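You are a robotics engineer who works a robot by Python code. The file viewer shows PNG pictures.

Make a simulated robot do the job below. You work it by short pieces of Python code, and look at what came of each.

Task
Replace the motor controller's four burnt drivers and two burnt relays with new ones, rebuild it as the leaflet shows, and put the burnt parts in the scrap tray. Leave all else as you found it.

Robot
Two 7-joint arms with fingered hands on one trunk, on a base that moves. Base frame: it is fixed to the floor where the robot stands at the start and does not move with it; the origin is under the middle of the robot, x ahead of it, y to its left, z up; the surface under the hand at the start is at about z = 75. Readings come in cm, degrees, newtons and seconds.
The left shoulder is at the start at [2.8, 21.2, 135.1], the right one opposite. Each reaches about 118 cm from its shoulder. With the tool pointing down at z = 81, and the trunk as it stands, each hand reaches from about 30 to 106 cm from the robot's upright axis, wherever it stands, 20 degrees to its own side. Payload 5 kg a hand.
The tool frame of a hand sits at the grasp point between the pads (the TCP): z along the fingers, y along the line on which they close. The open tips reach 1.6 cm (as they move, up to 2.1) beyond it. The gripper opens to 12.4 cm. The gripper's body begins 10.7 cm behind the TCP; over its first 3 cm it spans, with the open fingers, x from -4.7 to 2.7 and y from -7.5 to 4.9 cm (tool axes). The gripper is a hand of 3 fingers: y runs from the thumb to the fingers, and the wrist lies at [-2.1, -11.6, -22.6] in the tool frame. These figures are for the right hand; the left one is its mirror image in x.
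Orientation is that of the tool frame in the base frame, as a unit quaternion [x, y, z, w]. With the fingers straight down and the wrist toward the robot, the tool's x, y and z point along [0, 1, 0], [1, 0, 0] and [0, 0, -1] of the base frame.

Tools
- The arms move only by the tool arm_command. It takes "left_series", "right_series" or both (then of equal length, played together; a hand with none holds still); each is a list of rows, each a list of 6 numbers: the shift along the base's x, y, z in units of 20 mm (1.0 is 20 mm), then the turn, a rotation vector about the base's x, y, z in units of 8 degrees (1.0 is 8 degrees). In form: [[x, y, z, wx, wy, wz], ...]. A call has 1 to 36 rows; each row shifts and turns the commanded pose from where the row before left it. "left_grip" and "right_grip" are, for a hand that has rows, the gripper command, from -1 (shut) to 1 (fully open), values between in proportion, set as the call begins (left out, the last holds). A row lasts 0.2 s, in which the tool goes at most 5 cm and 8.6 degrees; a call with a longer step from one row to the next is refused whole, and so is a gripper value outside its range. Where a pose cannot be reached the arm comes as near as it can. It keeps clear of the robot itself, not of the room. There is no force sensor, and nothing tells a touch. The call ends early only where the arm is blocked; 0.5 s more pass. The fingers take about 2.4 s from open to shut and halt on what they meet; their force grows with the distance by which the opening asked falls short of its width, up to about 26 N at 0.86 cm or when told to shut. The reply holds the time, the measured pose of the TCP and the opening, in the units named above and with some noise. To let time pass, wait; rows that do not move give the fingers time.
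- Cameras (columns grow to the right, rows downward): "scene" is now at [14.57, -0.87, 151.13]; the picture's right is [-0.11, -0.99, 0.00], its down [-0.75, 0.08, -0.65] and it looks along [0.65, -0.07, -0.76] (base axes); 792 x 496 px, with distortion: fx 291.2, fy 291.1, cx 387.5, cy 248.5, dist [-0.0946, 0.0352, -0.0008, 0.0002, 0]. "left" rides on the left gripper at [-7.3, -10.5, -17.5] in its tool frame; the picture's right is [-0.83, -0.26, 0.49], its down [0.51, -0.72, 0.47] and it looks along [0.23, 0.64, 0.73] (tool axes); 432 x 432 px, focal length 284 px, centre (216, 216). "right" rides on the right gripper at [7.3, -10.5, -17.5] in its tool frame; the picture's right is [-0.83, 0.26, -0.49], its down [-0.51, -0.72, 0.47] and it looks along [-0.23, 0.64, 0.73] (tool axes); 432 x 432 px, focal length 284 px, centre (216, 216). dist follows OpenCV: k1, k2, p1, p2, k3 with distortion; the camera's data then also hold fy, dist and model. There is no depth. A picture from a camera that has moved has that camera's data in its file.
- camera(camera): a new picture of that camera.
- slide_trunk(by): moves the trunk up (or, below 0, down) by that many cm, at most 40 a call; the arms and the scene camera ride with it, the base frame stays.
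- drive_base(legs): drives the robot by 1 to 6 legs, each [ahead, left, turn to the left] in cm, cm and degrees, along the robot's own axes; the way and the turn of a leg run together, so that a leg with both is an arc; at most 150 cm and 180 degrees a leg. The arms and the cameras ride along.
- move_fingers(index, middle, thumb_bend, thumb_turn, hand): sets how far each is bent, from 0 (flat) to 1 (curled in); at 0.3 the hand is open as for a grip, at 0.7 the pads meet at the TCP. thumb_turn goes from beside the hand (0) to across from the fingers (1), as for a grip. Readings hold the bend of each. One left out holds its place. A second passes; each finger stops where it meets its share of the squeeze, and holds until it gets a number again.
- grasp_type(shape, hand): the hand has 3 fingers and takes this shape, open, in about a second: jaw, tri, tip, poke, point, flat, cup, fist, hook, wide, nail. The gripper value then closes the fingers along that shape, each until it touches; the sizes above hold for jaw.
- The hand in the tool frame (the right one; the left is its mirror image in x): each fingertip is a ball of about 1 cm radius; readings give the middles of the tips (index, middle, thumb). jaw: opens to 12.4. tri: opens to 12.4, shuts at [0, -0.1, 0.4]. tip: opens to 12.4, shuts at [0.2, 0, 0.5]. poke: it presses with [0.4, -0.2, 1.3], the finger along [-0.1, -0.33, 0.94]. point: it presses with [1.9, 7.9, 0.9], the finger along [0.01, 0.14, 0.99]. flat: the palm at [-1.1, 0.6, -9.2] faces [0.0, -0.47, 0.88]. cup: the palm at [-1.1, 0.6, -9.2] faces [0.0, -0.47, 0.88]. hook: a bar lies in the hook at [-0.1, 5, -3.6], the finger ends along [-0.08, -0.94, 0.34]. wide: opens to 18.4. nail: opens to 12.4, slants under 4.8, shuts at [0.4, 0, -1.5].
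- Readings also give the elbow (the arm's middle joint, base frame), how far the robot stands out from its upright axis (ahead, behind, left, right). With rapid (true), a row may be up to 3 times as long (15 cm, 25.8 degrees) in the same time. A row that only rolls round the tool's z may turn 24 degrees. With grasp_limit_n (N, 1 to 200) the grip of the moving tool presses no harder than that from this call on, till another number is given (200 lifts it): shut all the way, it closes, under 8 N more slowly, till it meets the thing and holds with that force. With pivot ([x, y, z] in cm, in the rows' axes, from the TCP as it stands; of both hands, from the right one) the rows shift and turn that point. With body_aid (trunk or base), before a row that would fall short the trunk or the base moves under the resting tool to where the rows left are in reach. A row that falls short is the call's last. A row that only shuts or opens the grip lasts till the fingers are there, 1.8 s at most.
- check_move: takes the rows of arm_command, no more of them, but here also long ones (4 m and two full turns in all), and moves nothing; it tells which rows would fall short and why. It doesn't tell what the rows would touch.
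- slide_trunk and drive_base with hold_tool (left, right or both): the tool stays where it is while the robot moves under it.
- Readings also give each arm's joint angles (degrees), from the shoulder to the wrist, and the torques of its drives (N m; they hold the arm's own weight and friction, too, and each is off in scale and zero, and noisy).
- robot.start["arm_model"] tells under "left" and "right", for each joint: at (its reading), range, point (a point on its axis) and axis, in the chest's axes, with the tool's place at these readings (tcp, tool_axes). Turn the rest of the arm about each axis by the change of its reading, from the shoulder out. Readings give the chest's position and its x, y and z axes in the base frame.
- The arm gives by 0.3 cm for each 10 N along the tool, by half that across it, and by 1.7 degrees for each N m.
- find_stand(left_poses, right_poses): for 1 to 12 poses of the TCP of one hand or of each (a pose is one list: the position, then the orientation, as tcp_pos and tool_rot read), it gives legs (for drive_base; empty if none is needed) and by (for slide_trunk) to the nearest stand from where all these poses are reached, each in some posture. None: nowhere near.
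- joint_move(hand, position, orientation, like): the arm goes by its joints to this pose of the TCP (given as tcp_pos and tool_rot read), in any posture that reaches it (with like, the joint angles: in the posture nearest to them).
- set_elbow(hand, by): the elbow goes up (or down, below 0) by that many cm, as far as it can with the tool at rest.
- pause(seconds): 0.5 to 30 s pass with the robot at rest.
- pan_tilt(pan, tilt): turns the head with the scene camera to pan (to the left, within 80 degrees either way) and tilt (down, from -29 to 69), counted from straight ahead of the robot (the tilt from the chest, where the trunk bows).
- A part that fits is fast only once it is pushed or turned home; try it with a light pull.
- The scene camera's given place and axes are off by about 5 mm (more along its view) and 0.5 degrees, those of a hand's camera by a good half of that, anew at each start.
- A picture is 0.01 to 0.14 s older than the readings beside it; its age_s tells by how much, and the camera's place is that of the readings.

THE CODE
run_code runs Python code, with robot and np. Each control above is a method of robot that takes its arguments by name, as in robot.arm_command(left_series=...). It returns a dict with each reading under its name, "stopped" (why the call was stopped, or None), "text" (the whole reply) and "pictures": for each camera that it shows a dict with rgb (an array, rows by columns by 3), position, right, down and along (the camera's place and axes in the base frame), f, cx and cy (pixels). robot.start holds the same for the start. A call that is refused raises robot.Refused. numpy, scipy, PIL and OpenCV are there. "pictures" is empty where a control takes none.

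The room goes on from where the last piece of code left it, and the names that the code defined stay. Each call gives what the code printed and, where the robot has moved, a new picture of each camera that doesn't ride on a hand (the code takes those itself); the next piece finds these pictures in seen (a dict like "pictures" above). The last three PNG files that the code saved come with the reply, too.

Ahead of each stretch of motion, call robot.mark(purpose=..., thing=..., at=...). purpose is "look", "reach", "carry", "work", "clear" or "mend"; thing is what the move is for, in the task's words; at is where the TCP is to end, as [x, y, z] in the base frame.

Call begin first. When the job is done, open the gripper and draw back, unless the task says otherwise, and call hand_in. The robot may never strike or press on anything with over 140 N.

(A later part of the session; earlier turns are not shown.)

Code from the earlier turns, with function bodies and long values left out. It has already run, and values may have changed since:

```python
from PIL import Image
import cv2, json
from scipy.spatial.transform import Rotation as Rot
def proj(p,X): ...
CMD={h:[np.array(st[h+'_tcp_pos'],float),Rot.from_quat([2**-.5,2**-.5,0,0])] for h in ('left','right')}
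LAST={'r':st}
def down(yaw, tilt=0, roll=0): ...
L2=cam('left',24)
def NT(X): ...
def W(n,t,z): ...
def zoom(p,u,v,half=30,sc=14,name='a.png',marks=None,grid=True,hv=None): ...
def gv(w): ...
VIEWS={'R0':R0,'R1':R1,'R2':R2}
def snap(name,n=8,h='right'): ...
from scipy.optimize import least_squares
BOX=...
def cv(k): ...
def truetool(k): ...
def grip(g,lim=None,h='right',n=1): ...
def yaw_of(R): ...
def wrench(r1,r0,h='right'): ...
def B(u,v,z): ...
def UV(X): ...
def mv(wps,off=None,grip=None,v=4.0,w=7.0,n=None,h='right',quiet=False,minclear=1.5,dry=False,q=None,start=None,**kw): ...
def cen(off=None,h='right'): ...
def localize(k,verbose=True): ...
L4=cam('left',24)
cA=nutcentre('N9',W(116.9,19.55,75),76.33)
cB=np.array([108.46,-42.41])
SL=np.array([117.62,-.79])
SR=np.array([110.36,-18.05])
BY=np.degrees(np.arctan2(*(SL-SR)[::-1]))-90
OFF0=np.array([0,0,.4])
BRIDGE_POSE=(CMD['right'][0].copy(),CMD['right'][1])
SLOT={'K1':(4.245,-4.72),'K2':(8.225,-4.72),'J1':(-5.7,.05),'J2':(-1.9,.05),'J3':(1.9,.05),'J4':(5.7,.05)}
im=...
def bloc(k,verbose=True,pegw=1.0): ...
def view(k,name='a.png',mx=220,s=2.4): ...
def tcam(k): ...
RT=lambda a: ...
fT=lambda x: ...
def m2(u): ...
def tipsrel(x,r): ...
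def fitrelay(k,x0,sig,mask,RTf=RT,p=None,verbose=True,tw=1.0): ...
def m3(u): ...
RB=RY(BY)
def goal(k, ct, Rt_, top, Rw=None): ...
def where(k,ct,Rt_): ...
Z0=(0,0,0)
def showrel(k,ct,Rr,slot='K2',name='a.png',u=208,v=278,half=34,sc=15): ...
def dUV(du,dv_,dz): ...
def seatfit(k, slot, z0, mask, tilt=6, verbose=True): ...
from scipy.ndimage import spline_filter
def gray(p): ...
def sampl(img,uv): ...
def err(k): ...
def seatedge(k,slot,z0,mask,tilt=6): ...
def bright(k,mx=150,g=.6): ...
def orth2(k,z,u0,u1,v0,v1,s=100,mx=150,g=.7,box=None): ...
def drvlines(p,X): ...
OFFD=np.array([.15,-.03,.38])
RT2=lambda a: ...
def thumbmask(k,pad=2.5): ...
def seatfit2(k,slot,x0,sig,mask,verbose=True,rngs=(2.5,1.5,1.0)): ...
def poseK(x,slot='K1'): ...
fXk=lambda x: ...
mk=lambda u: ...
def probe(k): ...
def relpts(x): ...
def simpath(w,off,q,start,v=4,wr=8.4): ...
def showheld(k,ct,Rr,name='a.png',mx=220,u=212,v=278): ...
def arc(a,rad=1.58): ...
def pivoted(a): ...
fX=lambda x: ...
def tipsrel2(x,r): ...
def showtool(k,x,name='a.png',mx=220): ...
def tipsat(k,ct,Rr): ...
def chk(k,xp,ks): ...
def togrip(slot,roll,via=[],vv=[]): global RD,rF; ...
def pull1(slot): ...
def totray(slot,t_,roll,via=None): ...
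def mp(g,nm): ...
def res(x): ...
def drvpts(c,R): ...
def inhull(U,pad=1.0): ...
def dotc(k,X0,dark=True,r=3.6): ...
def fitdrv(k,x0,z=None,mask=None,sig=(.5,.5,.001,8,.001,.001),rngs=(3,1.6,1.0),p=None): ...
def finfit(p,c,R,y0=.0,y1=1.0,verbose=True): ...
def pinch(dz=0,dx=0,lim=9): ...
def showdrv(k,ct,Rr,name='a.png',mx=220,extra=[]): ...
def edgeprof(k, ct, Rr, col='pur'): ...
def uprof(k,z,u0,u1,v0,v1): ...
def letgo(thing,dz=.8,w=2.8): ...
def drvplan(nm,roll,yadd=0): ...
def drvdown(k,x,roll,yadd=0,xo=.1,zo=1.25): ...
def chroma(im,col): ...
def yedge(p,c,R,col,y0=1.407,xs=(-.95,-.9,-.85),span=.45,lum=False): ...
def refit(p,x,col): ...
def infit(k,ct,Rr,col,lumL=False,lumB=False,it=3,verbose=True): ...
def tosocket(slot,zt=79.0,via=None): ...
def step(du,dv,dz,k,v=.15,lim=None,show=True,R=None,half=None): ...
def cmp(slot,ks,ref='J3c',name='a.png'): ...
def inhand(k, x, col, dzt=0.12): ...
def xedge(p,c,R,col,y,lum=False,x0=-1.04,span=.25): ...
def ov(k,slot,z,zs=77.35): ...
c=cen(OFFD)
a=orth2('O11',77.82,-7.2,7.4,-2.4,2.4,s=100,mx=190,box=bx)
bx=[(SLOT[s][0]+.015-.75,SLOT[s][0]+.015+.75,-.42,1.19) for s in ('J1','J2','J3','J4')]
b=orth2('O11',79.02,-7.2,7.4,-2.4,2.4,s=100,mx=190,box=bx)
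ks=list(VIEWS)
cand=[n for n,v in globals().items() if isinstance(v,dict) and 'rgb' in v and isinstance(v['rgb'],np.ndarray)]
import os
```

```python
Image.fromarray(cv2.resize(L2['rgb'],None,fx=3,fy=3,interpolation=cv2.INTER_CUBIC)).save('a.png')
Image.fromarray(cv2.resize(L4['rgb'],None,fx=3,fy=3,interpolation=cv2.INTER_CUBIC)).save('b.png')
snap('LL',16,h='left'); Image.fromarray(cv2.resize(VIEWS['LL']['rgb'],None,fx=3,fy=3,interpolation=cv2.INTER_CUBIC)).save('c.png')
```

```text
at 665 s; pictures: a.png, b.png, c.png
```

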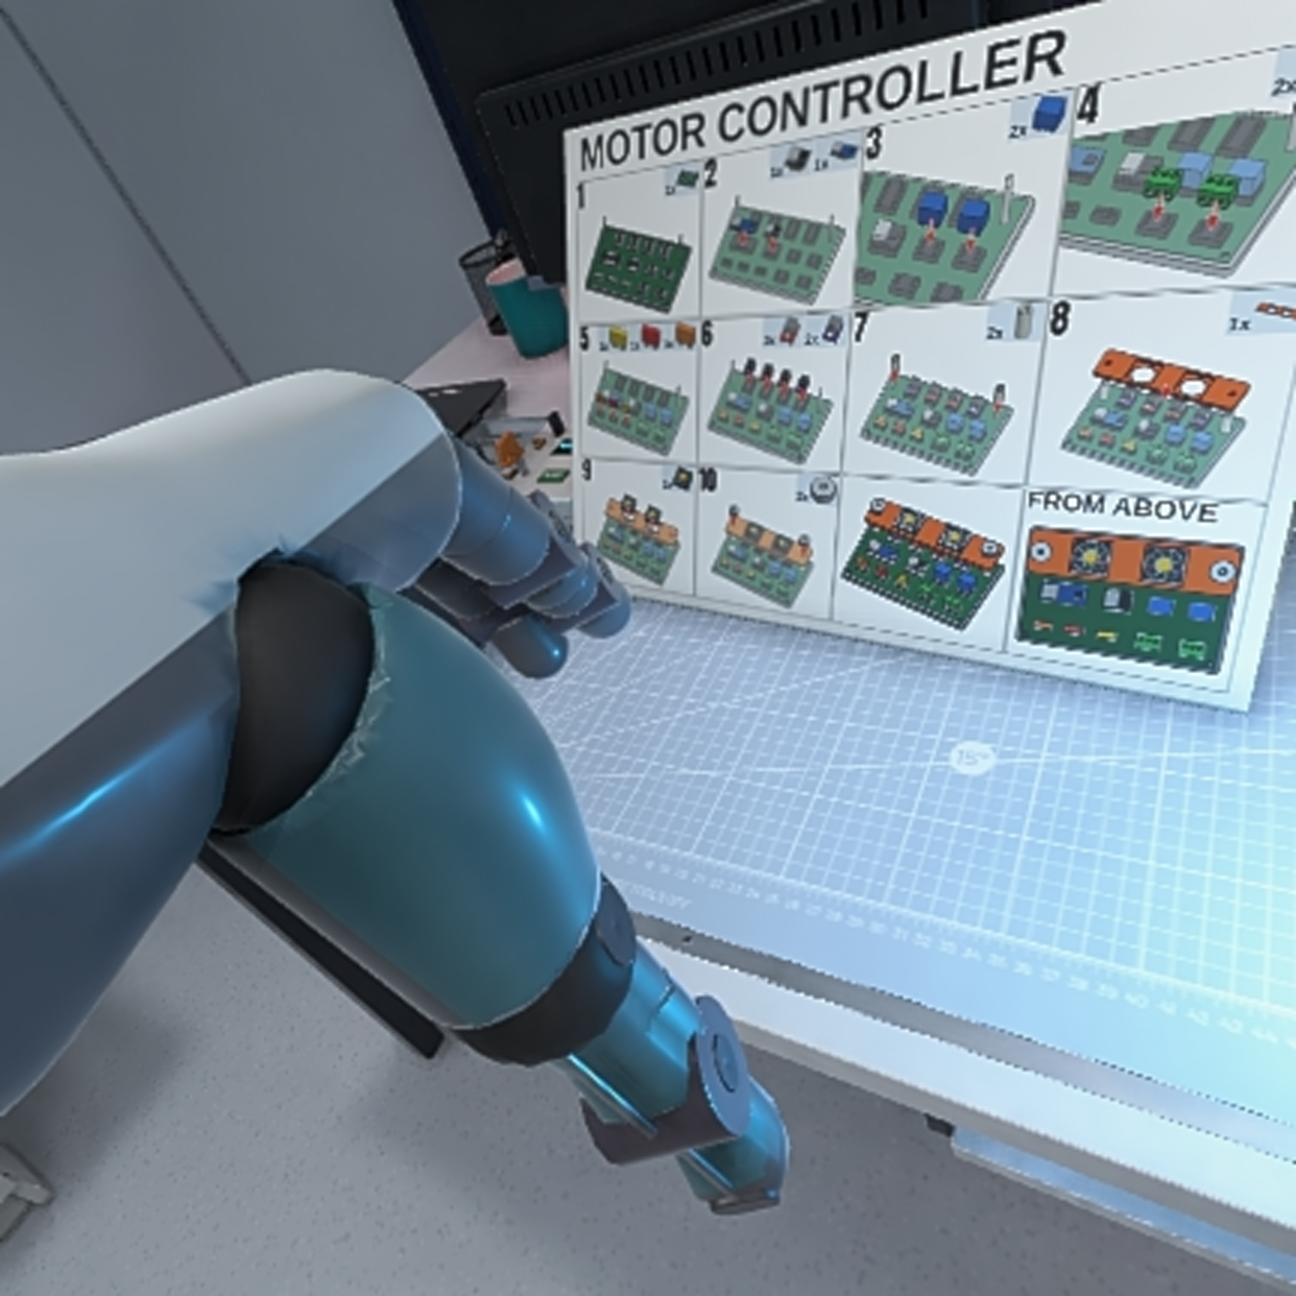

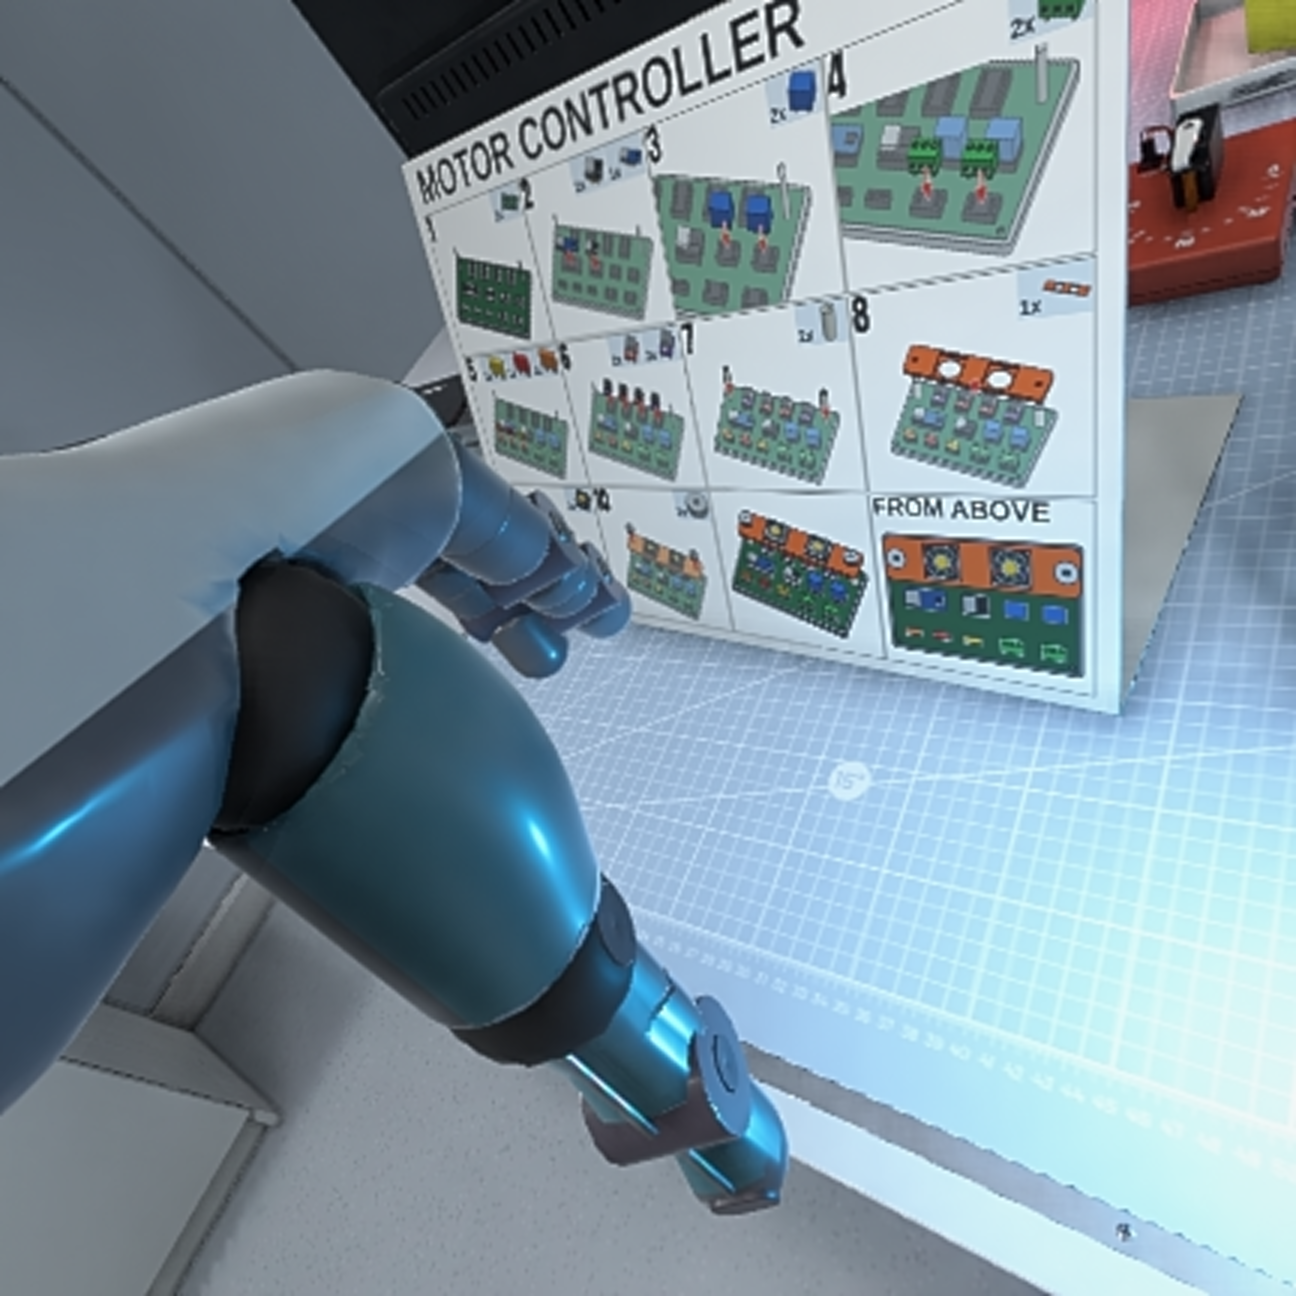

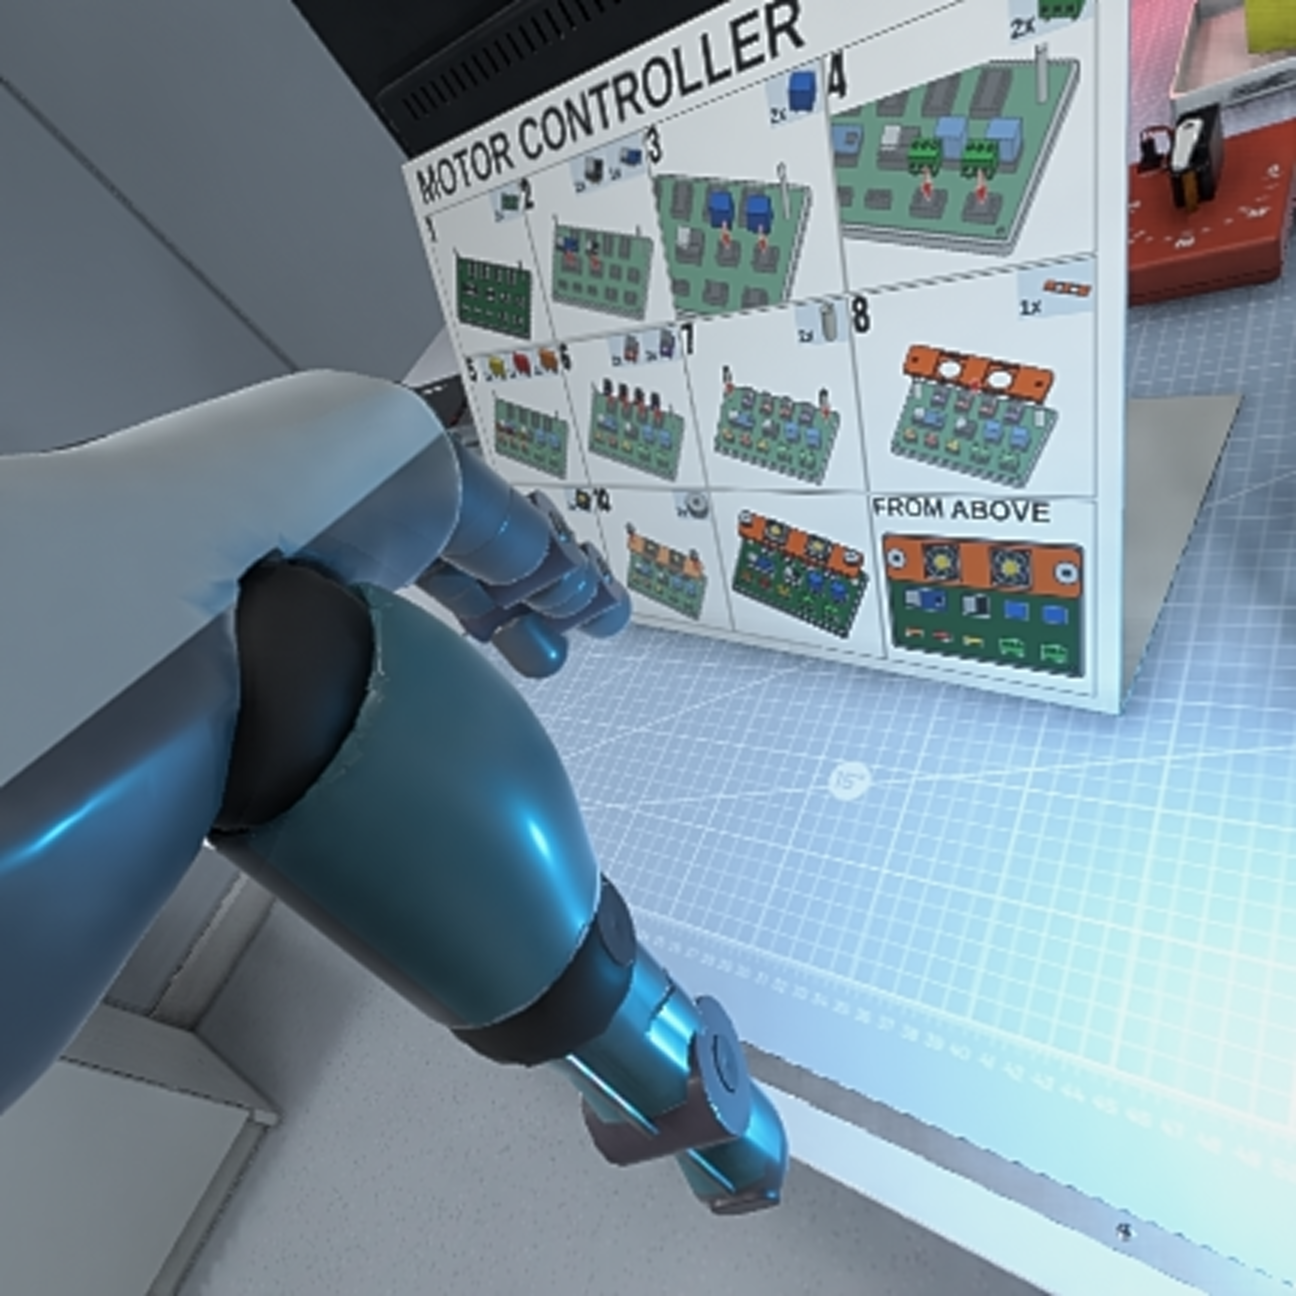

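```python
def enh(im,x0,x1,y0,y1,s):
    c=cv2.resize(im[y0:y1,x0:x1].astype(np.float32),None,fx=s,fy=s,interpolation=cv2.INTER_CUBIC); m=c.mean(2,keepdims=True)
    return np.clip(m+(c-m)*2.2,0,255).astype(np.uint8)
a=enh(VIEWS['LL']['rgbf'],190,360,110,165,9); b=enh(L2.get('rgbf',L2['rgb']),234,404,110,165,9)
Image.fromarray(np.vstack([a,b])).save('a.png')
```

```text
at 665 s; pictures: a.png
```

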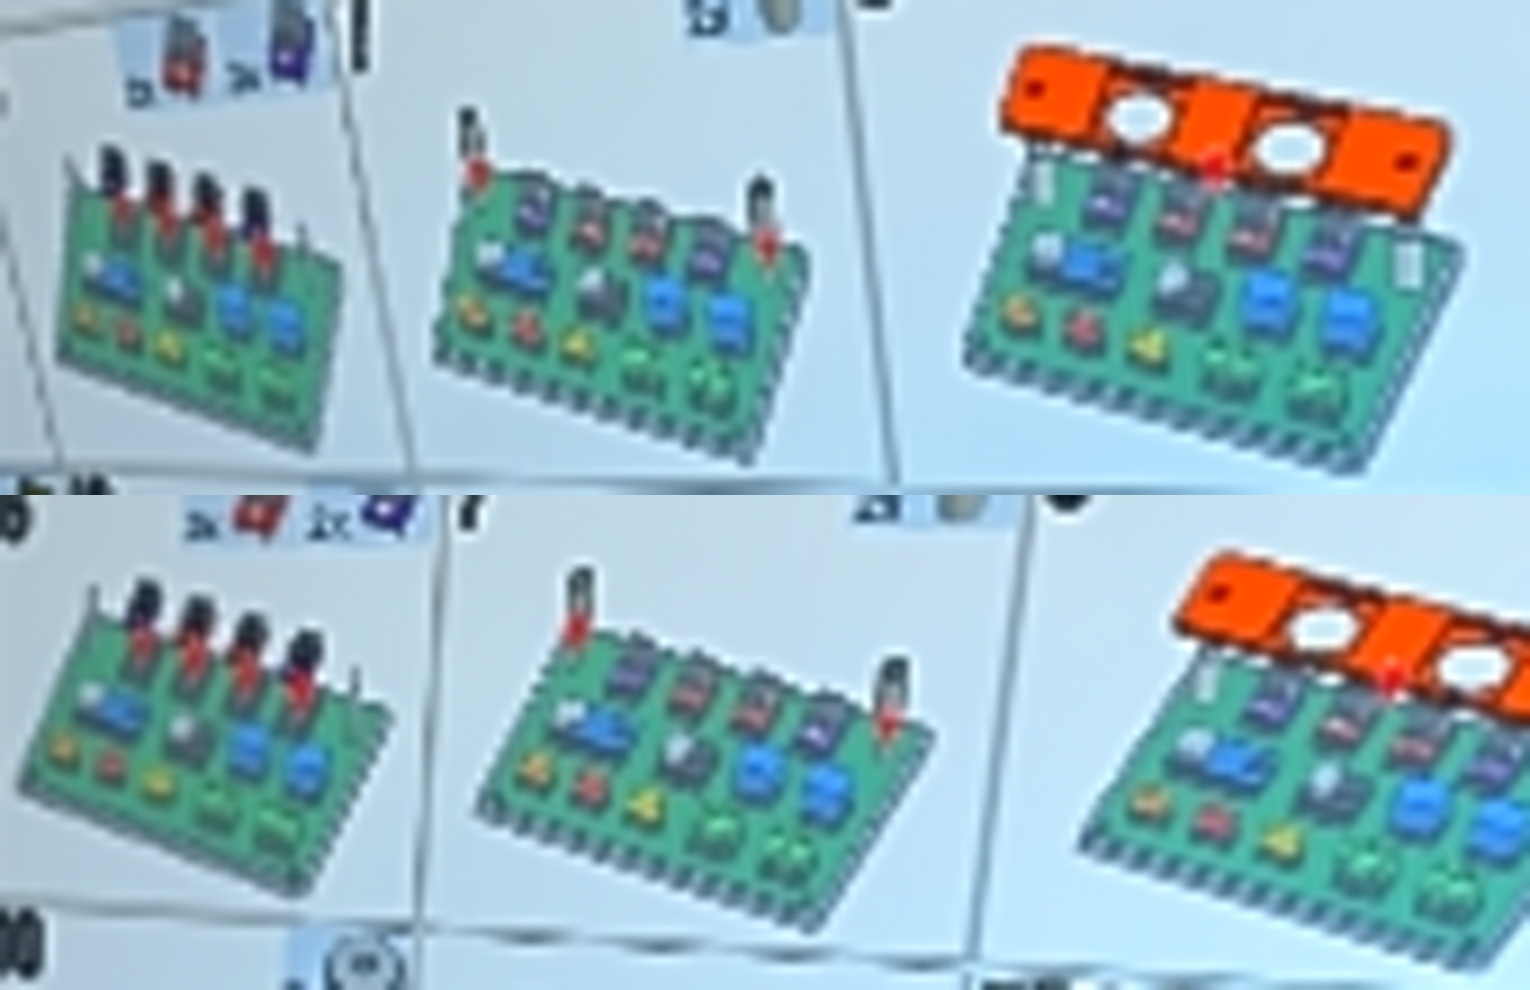

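```python
ks=[k for k in VIEWS if k[0]=='B' or k[0]=='C'][:16]; print(ks)
for k in ks:
    V=VIEWS[k]; print(k,NT(V['cmd'][0]),V['cmd'][0].round(2),round(yaw_of(V['cmd'][1]),1),V['r']['right_grip_width'],V['r']['right_fingertips'])
im=np.vstack([np.hstack([VIEWS[k]['rgb'] for k in ks[i:i+4]]) for i in (0,4,8)]); Image.fromarray(im).save('a.png')
print(BOX['wall'],BOX['hook'],BOX['btray'])
```

```text
['B0', 'B1', 'B2', 'B3', 'B4', 'B5', 'B6', 'B7']
B0 [109.   34.4  83.7] [113.94  -9.52  83.7 ] -22.8 6.85 [[1.2, 4.49, 0.46], [-1.33, 4.44, 0.56], [-0.01, -4.56, 0.38]]
B1 [109.   34.4  80.9] [113.94  -9.52  80.87] -22.8 6.85 [[1.2, 4.49, 0.46], [-1.33, 4.44, 0.56], [-0.01, -4.56, 0.38]]
B2 [109.   34.4  80.9] [113.94  -9.52  80.87] -22.8 4.8 [[1.18, 3.35, 0.39], [-1.21, 3.24, 0.53], [-0.01, -3.44, 0.26]]
B3 [109.   34.4  81.6] [113.94  -9.52  81.57] -22.8 4.76 [[1.18, 3.35, 0.39], [-1.21, 3.24, 0.53], [-0.01, -3.44, 0.26]]
B4 [116.7  10.6  78.1] [112.03 -34.47  78.1 ] -23.5 4.75 [[1.18, 3.35, 0.39], [-1.21, 3.24, 0.53], [-0.01, -3.44, 0.26]]
B5 [116.7  10.6  77. ] [112.03 -34.47  76.95] -23.5 4.76 [[1.18, 3.35, 0.39], [-1.23, 3.3, 0.48], [-0.01, -3.44, 0.26]]
B6 [116.7  10.6  77. ] [112.03 -34.47  76.95] -23.5 6.68 [[1.15, 4.46, 0.53], [-1.19, 4.41, 0.59], [-0.03, -4.56, 0.41]]
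B7 [116.7  10.6  80.4] [112.03 -34.47  80.45] -23.5 6.68 [[1.15, 4.46, 0.53], [-1.19, 4.41, 0.59], [-0.03, -4.56, 0.41]]
Traceback (most recent call last):
  File "code335", line 4, in <module>
    im=np.vstack([np.hstack([VIEWS[k]['rgb'] for k in ks[i:i+4]]) for i in (0,4,8)]); Image.fromarray(im).save('a.png')
                  ~~~~~~~~~^^^^^^^^^^^^^^^^^^^^^^^^^^^^^^^^^^^^^^
ValueError: need at least one array to concatenate
at 665 s; pictures: none, as the robot has not moved
```

```python
im=np.vstack([np.hstack([VIEWS[k]['rgb'] for k in ks[i:i+4]]) for i in (0,4)]); Image.fromarray(im).save('a.png')
print(BOX['wall'],BOX['hook'],BOX['btray'],OFF0,cA,cB)
view('B2','b.png')
```

```text
((124.5, -80, 75), (140, 150, 200)) ((np.float64(122.6), np.float64(21.5), np.float64(77.0)), (127, np.float64(22.9), np.float64(79.5))) ((100, -7, 75), (109.8, 14.3, 78)) [0.  0.  0.4] [115.600384   -26.29557505] [108.46 -42.41]
at 665 s; pictures: a.png, b.png
```

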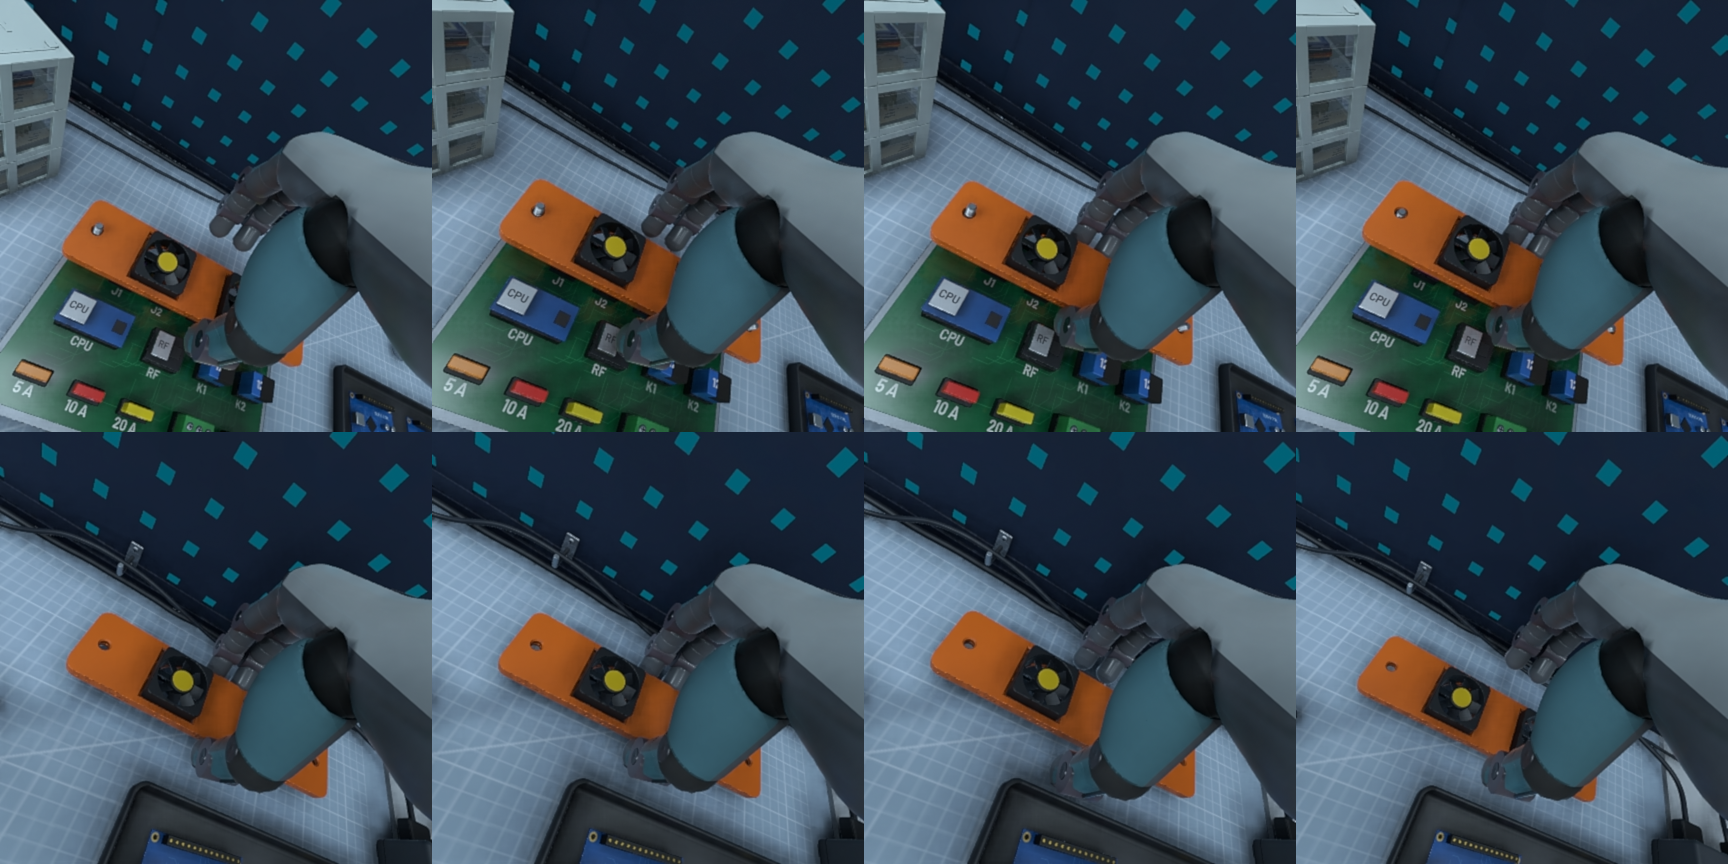

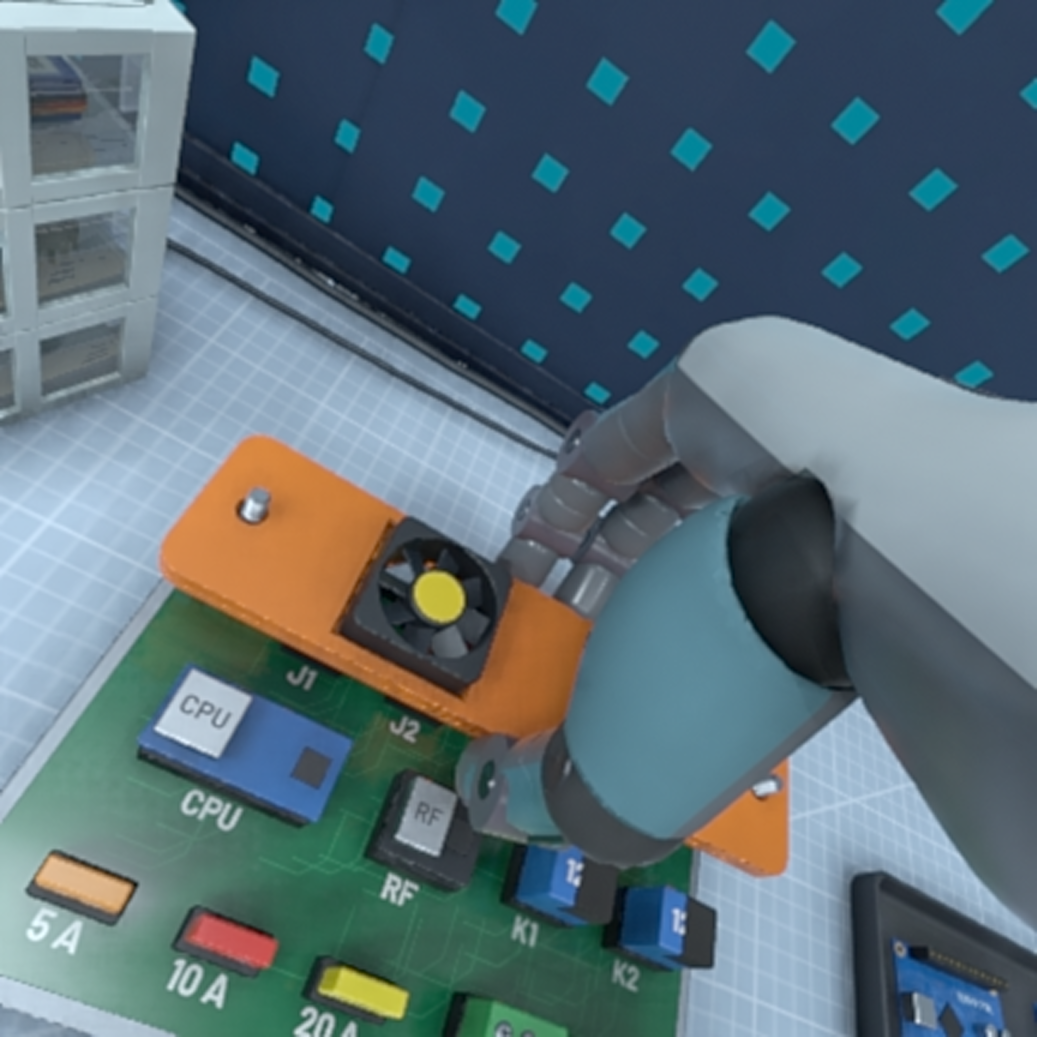

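```python
r=robot.grasp_type(shape='tri',hand='right'); LAST['r']=r; print(r['right_grip_width'],r['right_fingertips'])
pB,RBr=BRIDGE_POSE; pB=np.array(pB)
p0=CMD['right'][0]
wps=[((p0+pB)/2*[1,1,0]+[0,0,84.8]+(W(-1.5,0,0)-W(0,0,0)),RBr),(pB+[0,0,3.5],RBr),(pB+[0,0,1.2],RBr),(pB+[0,0,.13],RBr)]
r=mv(wps,Z0,v=[2.5,2.5,1.5,.8],grip=gv(6.8),grasp_limit_n=26); rF=r
snap('P0',10); localize('P0')
Image.fromarray(np.hstack([cv2.resize(VIEWS[k]['rgb'][130:400,40:350],None,fx=2.6,fy=2.6,interpolation=cv2.INTER_CUBIC) for k in ('B6','P0')])).save('a.png')
```

```text
11.53 [[1.08, 6.96, 0.43], [-1.25, 6.59, 0.58], [-0.05, -7.11, 0.31]]
sim rows 11 min clear (2.4, 'wall', 21) at 6 ikerr 0.01 limit margin [ 90.  79.  55.  58. 109.  67. 102.] end q [ 76.  56. -92.  60.  55. -32.  53.] elbow [ 69.2  -5.8 121.2]
right t 668.5 tcp [111.96, -34.39, 77.12] err [-0.07  0.08  0.04] [ 0.   0.2 -0.6] w 6.77 elbow [61.56, -32.0, 121.04] q [75.6, 56.0, -90.9, 60.9, 54.5, -32.8, 53.6]
   tips [1.2, 4.31, 0.43] [0.05, -4.52, 0.34] tq [31.39, 16.47, 15.46, -0.57, -0.35, 0.48, 0.34]
P0 pegs 10 rms 0.13 dv [-0.17  0.04 -0.02  0.05  0.06 -0.06] true [111.96 -34.39  77.13] true-cmd [-0.07  0.08  0.05] [ 0.16  0.23 -0.73]
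at 668 s; pictures: scene, a.png
```

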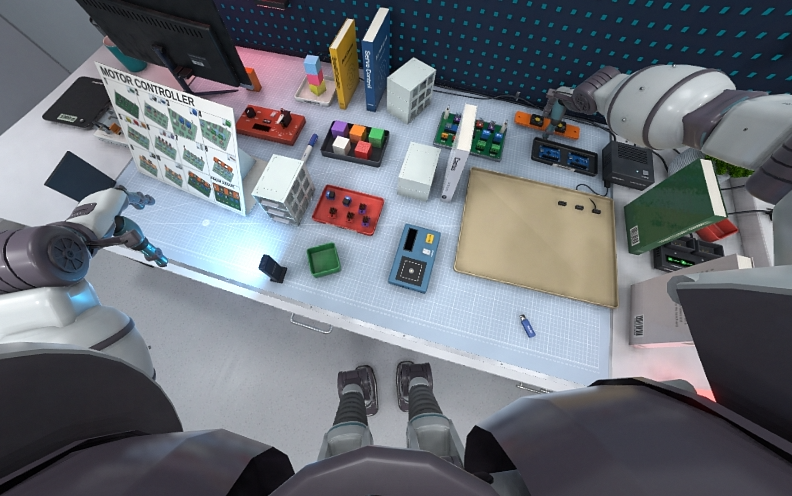

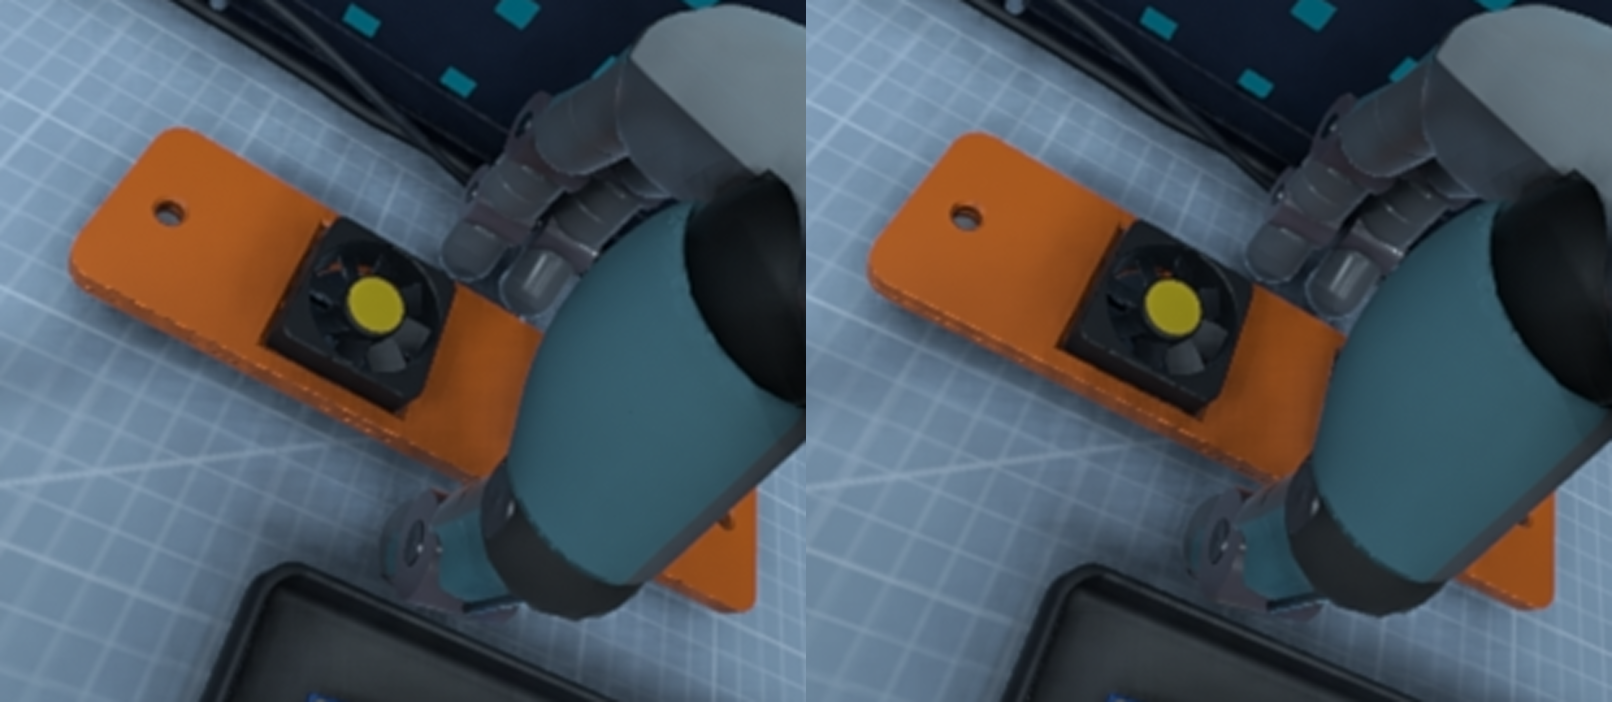

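```python
r=grip(-1,16,n=1)
snap('P1',10); localize('P1'); print(wrench(r,rF)[0])
zs=[]
for k in ('B2','B3','B5','P1'):
    zs.append(np.vstack([zoom(VIEWS[k],105,212,18,12,None),zoom(VIEWS[k],318,328,18,12,None)]))
Image.fromarray(np.hstack(zs)).save('a.png')
```

```text
grip 670.0 4.74 [[1.26, 3.21, 0.5], [-1.15, 3.26, 0.44], [0.1, -3.4, 0.3]] [111.95, -34.4, 77.07] None
P1 pegs 10 rms 0.13 dv [-0.2   0.04 -0.03  0.04  0.06 -0.06] true [111.93 -34.39  77.08] true-cmd [-0.1   0.08  0.  ] [ 0.15  0.23 -0.73]
[ 4.22 -2.33 -0.99  0.74  1.02  0.33]
zoom origin 87 194 scale 12
zoom origin 300 310 scale 12
zoom origin 87 194 scale 12
zoom origin 300 310 scale 12
zoom origin 87 194 scale 12
zoom origin 300 310 scale 12
zoom origin 87 194 scale 12
zoom origin 300 310 scale 12
at 670 s; pictures: scene, a.png
```

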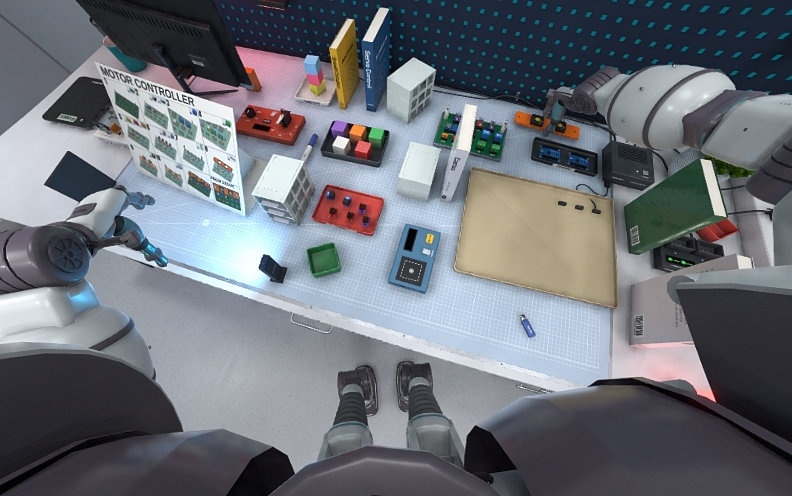

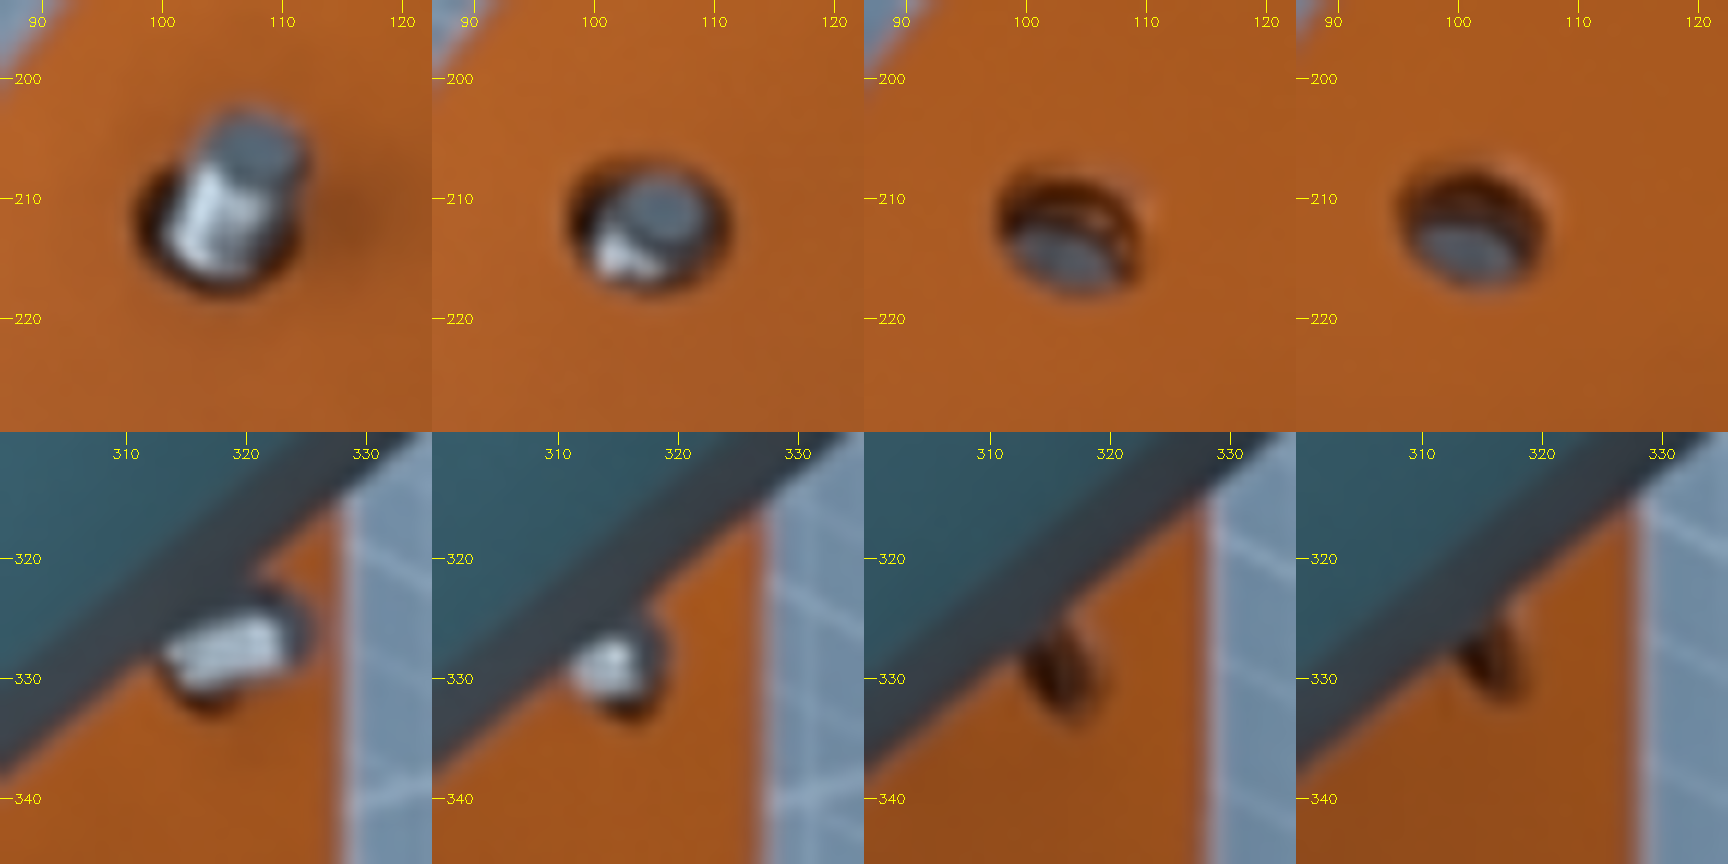

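```python
def brmodel(L=10.7,Wd=2.6,T=.8,hx=9.36,hr=.4):
    P=[];N=[];g=[]
    for x in np.linspace(-9.4,-6.8,8): P.append((x,Wd,0)); N.append((0,1,0)); g.append('rear')
    for x in np.linspace(-1.2,.4,4): P.append((x,Wd,0)); N.append((0,1,0)); g.append('rear2')
    for y in np.linspace(-1.5,1.5,9): P.append((-L,y,0)); N.append((-1,0,0)); g.append('left')
    for x in np.linspace(-9.3,-1.5,16): P.append((x,-Wd,-T)); N.append((0,-1,0)); g.append('front')
    for y in np.linspace(-1.5,.2,7): P.append((L,y,0)); N.append((1,0,0)); g.append('right')
    for x in np.linspace(8.2,9.6,6): P.append((x,-Wd,-T)); N.append((0,-1,0)); g.append('front2')
    for a in np.radians(np.linspace(190,350,9)): P.append((-hx+hr*np.cos(a),hr*np.sin(a),0)); N.append((-np.cos(a),-np.sin(a),0)); g.append('hole')
    return np.array(P,float),np.array(N,float),np.array(g)
BP,BN,BG=brmodel()
def brobs(p,c,R,rng=3.0):
    im=p['rgbf'].astype(np.float64); g=spline_filter(im[...,0]-im[...,2],3)
    X=c+R.apply(BP); uv=proj(p,X); T_=np.cross(BN,[0,0,1]); t=proj(p,X+R.apply(T_)*.05)-uv; t/=np.linalg.norm(t,axis=1)[:,None]
    n=np.c_[t[:,1],-t[:,0]]; sg=np.sign(((proj(p,X+R.apply(BN)*.05)-uv)*n).sum(1)); n*=sg[:,None]
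    s=np.arange(-rng,rng+.01,.1); out=[]
    for i in range(len(X)):
        a=sampl(g,uv[i]+s[:,None]*n[i]); d=-np.gradient(a); j=d.argmax(); w=np.clip(d-d[j]*.5,0,None)*(np.abs(s-s[j])<1.6)
        out.append((s*w).sum()/w.sum() if d[j]>1.2 else np.nan)
    out=np.array(out); return uv+out[:,None]*n,n,out
def brfit(p,c,R,bias=None,sig=(1,1,.3,3,3,5),verbose=True):
    bias=np.zeros(len(BP)) if bias is None else bias; x=np.zeros(6); sig=np.array(sig,float)
    pose=lambda x:(c+R.apply(x[:3]),R*Rot.from_rotvec(np.radians(x[3:])))
    for rng in (5,2.5,2):
        q,n,o=brobs(p,*pose(x),rng); ok=~np.isnan(o)&~np.isnan(bias)
        def f(x):
            c_,R_=pose(x); return np.r_[((((q-proj(p,c_+R_.apply(BP)))*n).sum(1)-bias)[ok])/.15,x/sig]
        s=least_squares(f,x,loss='soft_l1'); x=s.x
    if verbose: print('   brfit d',x.round(2),'sd',np.sqrt(np.diag(np.linalg.inv(s.jac.T@s.jac))).round(2),'rms',(.15*np.sqrt((s.fun[:-6]**2).mean())).round(2),ok.sum())
    return pose(x)
for k in ('B1','B2','B3'):
    bloc(k); p=cv(k); zt=80.8+(.7 if k=='B3' else 0)
    q,n,o=brobs(p,B(0,0,zt),RB); print(k,{g:np.round(np.nanmean(o[BG==g]),2) for g in dict.fromkeys(BG)})
print(UV(np.r_[SL,81.6]),UV(np.r_[SR,81.6]))
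p=cv('B1'); pts=[m for m in proj(p,B(0,0,80.8)+RB.apply(BP))]
zoom(p,200,270,150,5,'a.png',marks=pts,hv=105)
```

```text
B1 labels 6 rms px 0.09 tcp uv [ 0.02 -0.11 80.78] true-cmd uvz [-0.09 -0.11 -0.09] rot [-0.03  0.14 -0.36]
B1 {np.str_('rear'): np.float64(0.06), np.str_('rear2'): np.float64(0.09), np.str_('left'): np.float64(1.48), np.str_('front'): np.float64(-0.28), np.str_('right'): np.float64(0.32), np.str_('front2'): np.float64(-0.79), np.str_('hole'): np.float64(0.45)}
B2 labels 6 rms px 0.08 tcp uv [ 0.02 -0.07 80.83] true-cmd uvz [-0.09 -0.06 -0.04] rot [ 0.02  0.24 -0.34]
B2 {np.str_('rear'): np.float64(-0.96), np.str_('rear2'): np.float64(-0.72), np.str_('left'): np.float64(1.16), np.str_('front'): np.float64(0.97), np.str_('right'): np.float64(0.69), np.str_('front2'): np.float64(0.11), np.str_('hole'): np.float64(-0.02)}
B3 labels 6 rms px 0.08 tcp uv [ 0.03 -0.05 81.54] true-cmd uvz [-0.09 -0.04 -0.03] rot [ 0.02  0.21 -0.33]
B3 {np.str_('rear'): np.float64(-0.21), np.str_('rear2'): np.float64(-0.64), np.str_('left'): np.float64(1.4), np.str_('front'): np.float64(0.58), np.str_('right'): np.float64(-0.27), np.str_('front2'): np.float64(0.7), np.str_('hole'): np.float64(0.08)}
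[-9.36236081 -0.         81.6       ] [ 9.36236081 -0.         81.6       ]
zoom origin 50 165 scale 5
at 670 s; pictures: a.png
```

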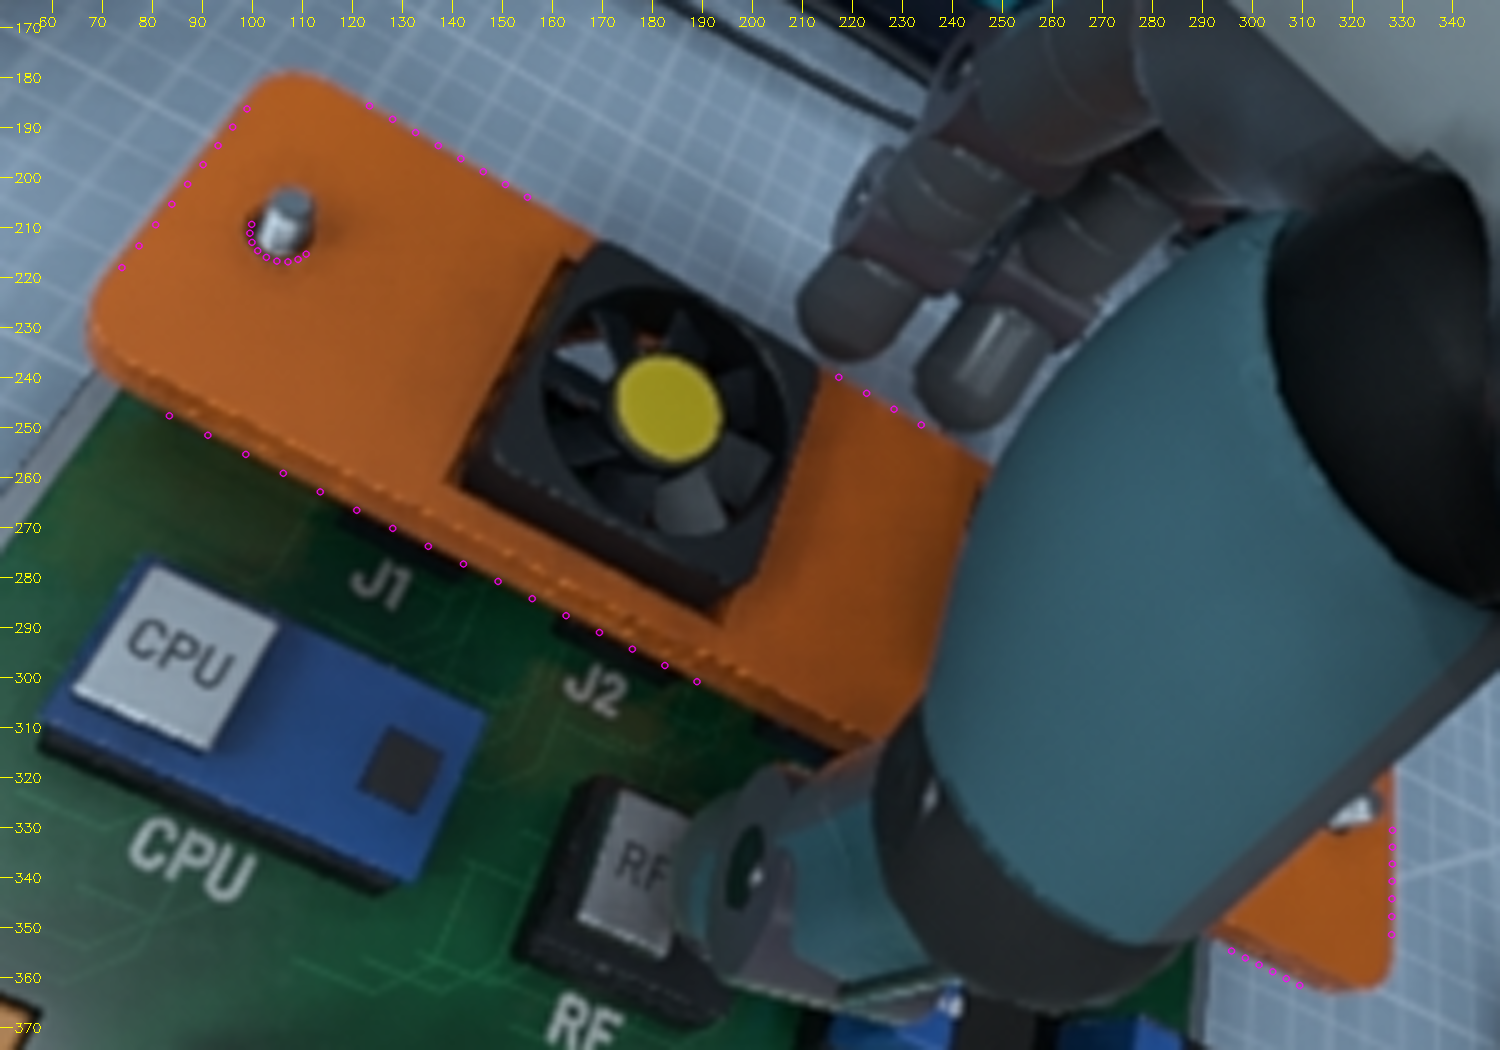

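```python
BP,BN,BG=brmodel(L=10.8)
q_,n_,o=brobs(cv('B1'),B(0,0,80.8),RB); BB=np.array([np.nanmedian(o[BG==g]) for g in BG]); print({g:np.round(BB[BG==g][0],2) for g in dict.fromkeys(BG)})
for k in ('B1','B2','B3'):
    c_,R_=brfit(cv(k),B(0,0,80.8+(.7 if k=='B3' else 0)),RB,BB); print(k,UV(c_).round(2))
pt,Rt=truetool('B2'); cT=Rt.inv().apply(B(0,0,80.8)-pt); RTb=Rt.inv()*RB
for k in ('B2','B4','B5','P1'):
    c_,R_=brfit(tcam(k),cT,RTb,BB); print(k,c_.round(2))
cBr,RBrT=c_,R_
pg,Rg=goal('P1',cBr,RBrT,B(0,0,82.75)); print(UV(pg),yaw_of(Rg),Rg.apply([0,0,1]))
p0=CMD['right'][0]
wps=[(p0+[0,0,3],None),(p0+[0,0,7]+(W(-1.5,1,0)-W(0,0,0)),None),(B(10,0,85),Rg),(pg+[0,0,1.2]+dUV(1,0,0),Rg),(pg,Rg)]
vv=[1.2,2.5,3.5,3,1]
mv(wps,Z0,v=vv,dry=True)
```

```text
{np.str_('rear'): np.float64(0.04), np.str_('rear2'): np.float64(0.08), np.str_('left'): np.float64(-0.12), np.str_('front'): np.float64(-0.27), np.str_('right'): np.float64(-0.58), np.str_('front2'): np.float64(-0.78), np.str_('hole'): np.float64(0.37)}
   brfit d [-0.01  0.01 -0.02  0.27 -0.19 -0.1 ] sd [0.01 0.01 0.01 0.22 0.12 0.07] rms 0.11 59
B1 [-0.01  0.01 80.78]
   brfit d [ 0.01 -0.08  0.   -0.04 -0.17 -0.05] sd [0.01 0.01 0.02 0.32 0.17 0.08] rms 0.22 59
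B2 [ 0.01 -0.08 80.8 ]
   brfit d [-0.03 -0.04 -0.08  1.41 -0.31 -0.41] sd [0.01 0.01 0.02 0.29 0.15 0.07] rms 0.21 59
B3 [-0.03 -0.04 81.42]
   brfit d [ 0.01 -0.08  0.   -0.04 -0.17 -0.05] sd [0.01 0.01 0.02 0.32 0.17 0.08] rms 0.22 59
B2 [ 0.01 -0.01  0.03]
   brfit d [-0.06 -0.03 -0.12  1.32 -0.68 -0.69] sd [0.01 0.01 0.02 0.32 0.17 0.08] rms 0.2 59
B4 [0.08 0.04 0.15]
   brfit d [-0.06 -0.03 -0.1   1.68 -1.23 -0.74] sd [0.01 0.01 0.02 0.28 0.15 0.07] rms 0.19 59
B5 [0.08 0.04 0.13]
   brfit d [-0.21 -0.03 -0.02  1.68 -1.54 -0.36] sd [0.01 0.01 0.02 0.28 0.14 0.07] rms 0.14 59
P1 [0.23 0.03 0.05]
[ 0.26799726  0.09116786 82.79250671] -22.033502318294087 [-0.01742124  0.03356213 -0.99928479]
sim rows 15 min clear (2.4, 'wall', 21) at 0 ikerr 0.01 limit margin [ 90.  72.  56.  59. 109.  61.  98.] end q [ 80.  49. -90.  81.  41. -53.  74.] elbow [ 72.2  -0.7 121.4]
at 670 s; pictures: none, as the robot has not moved
```

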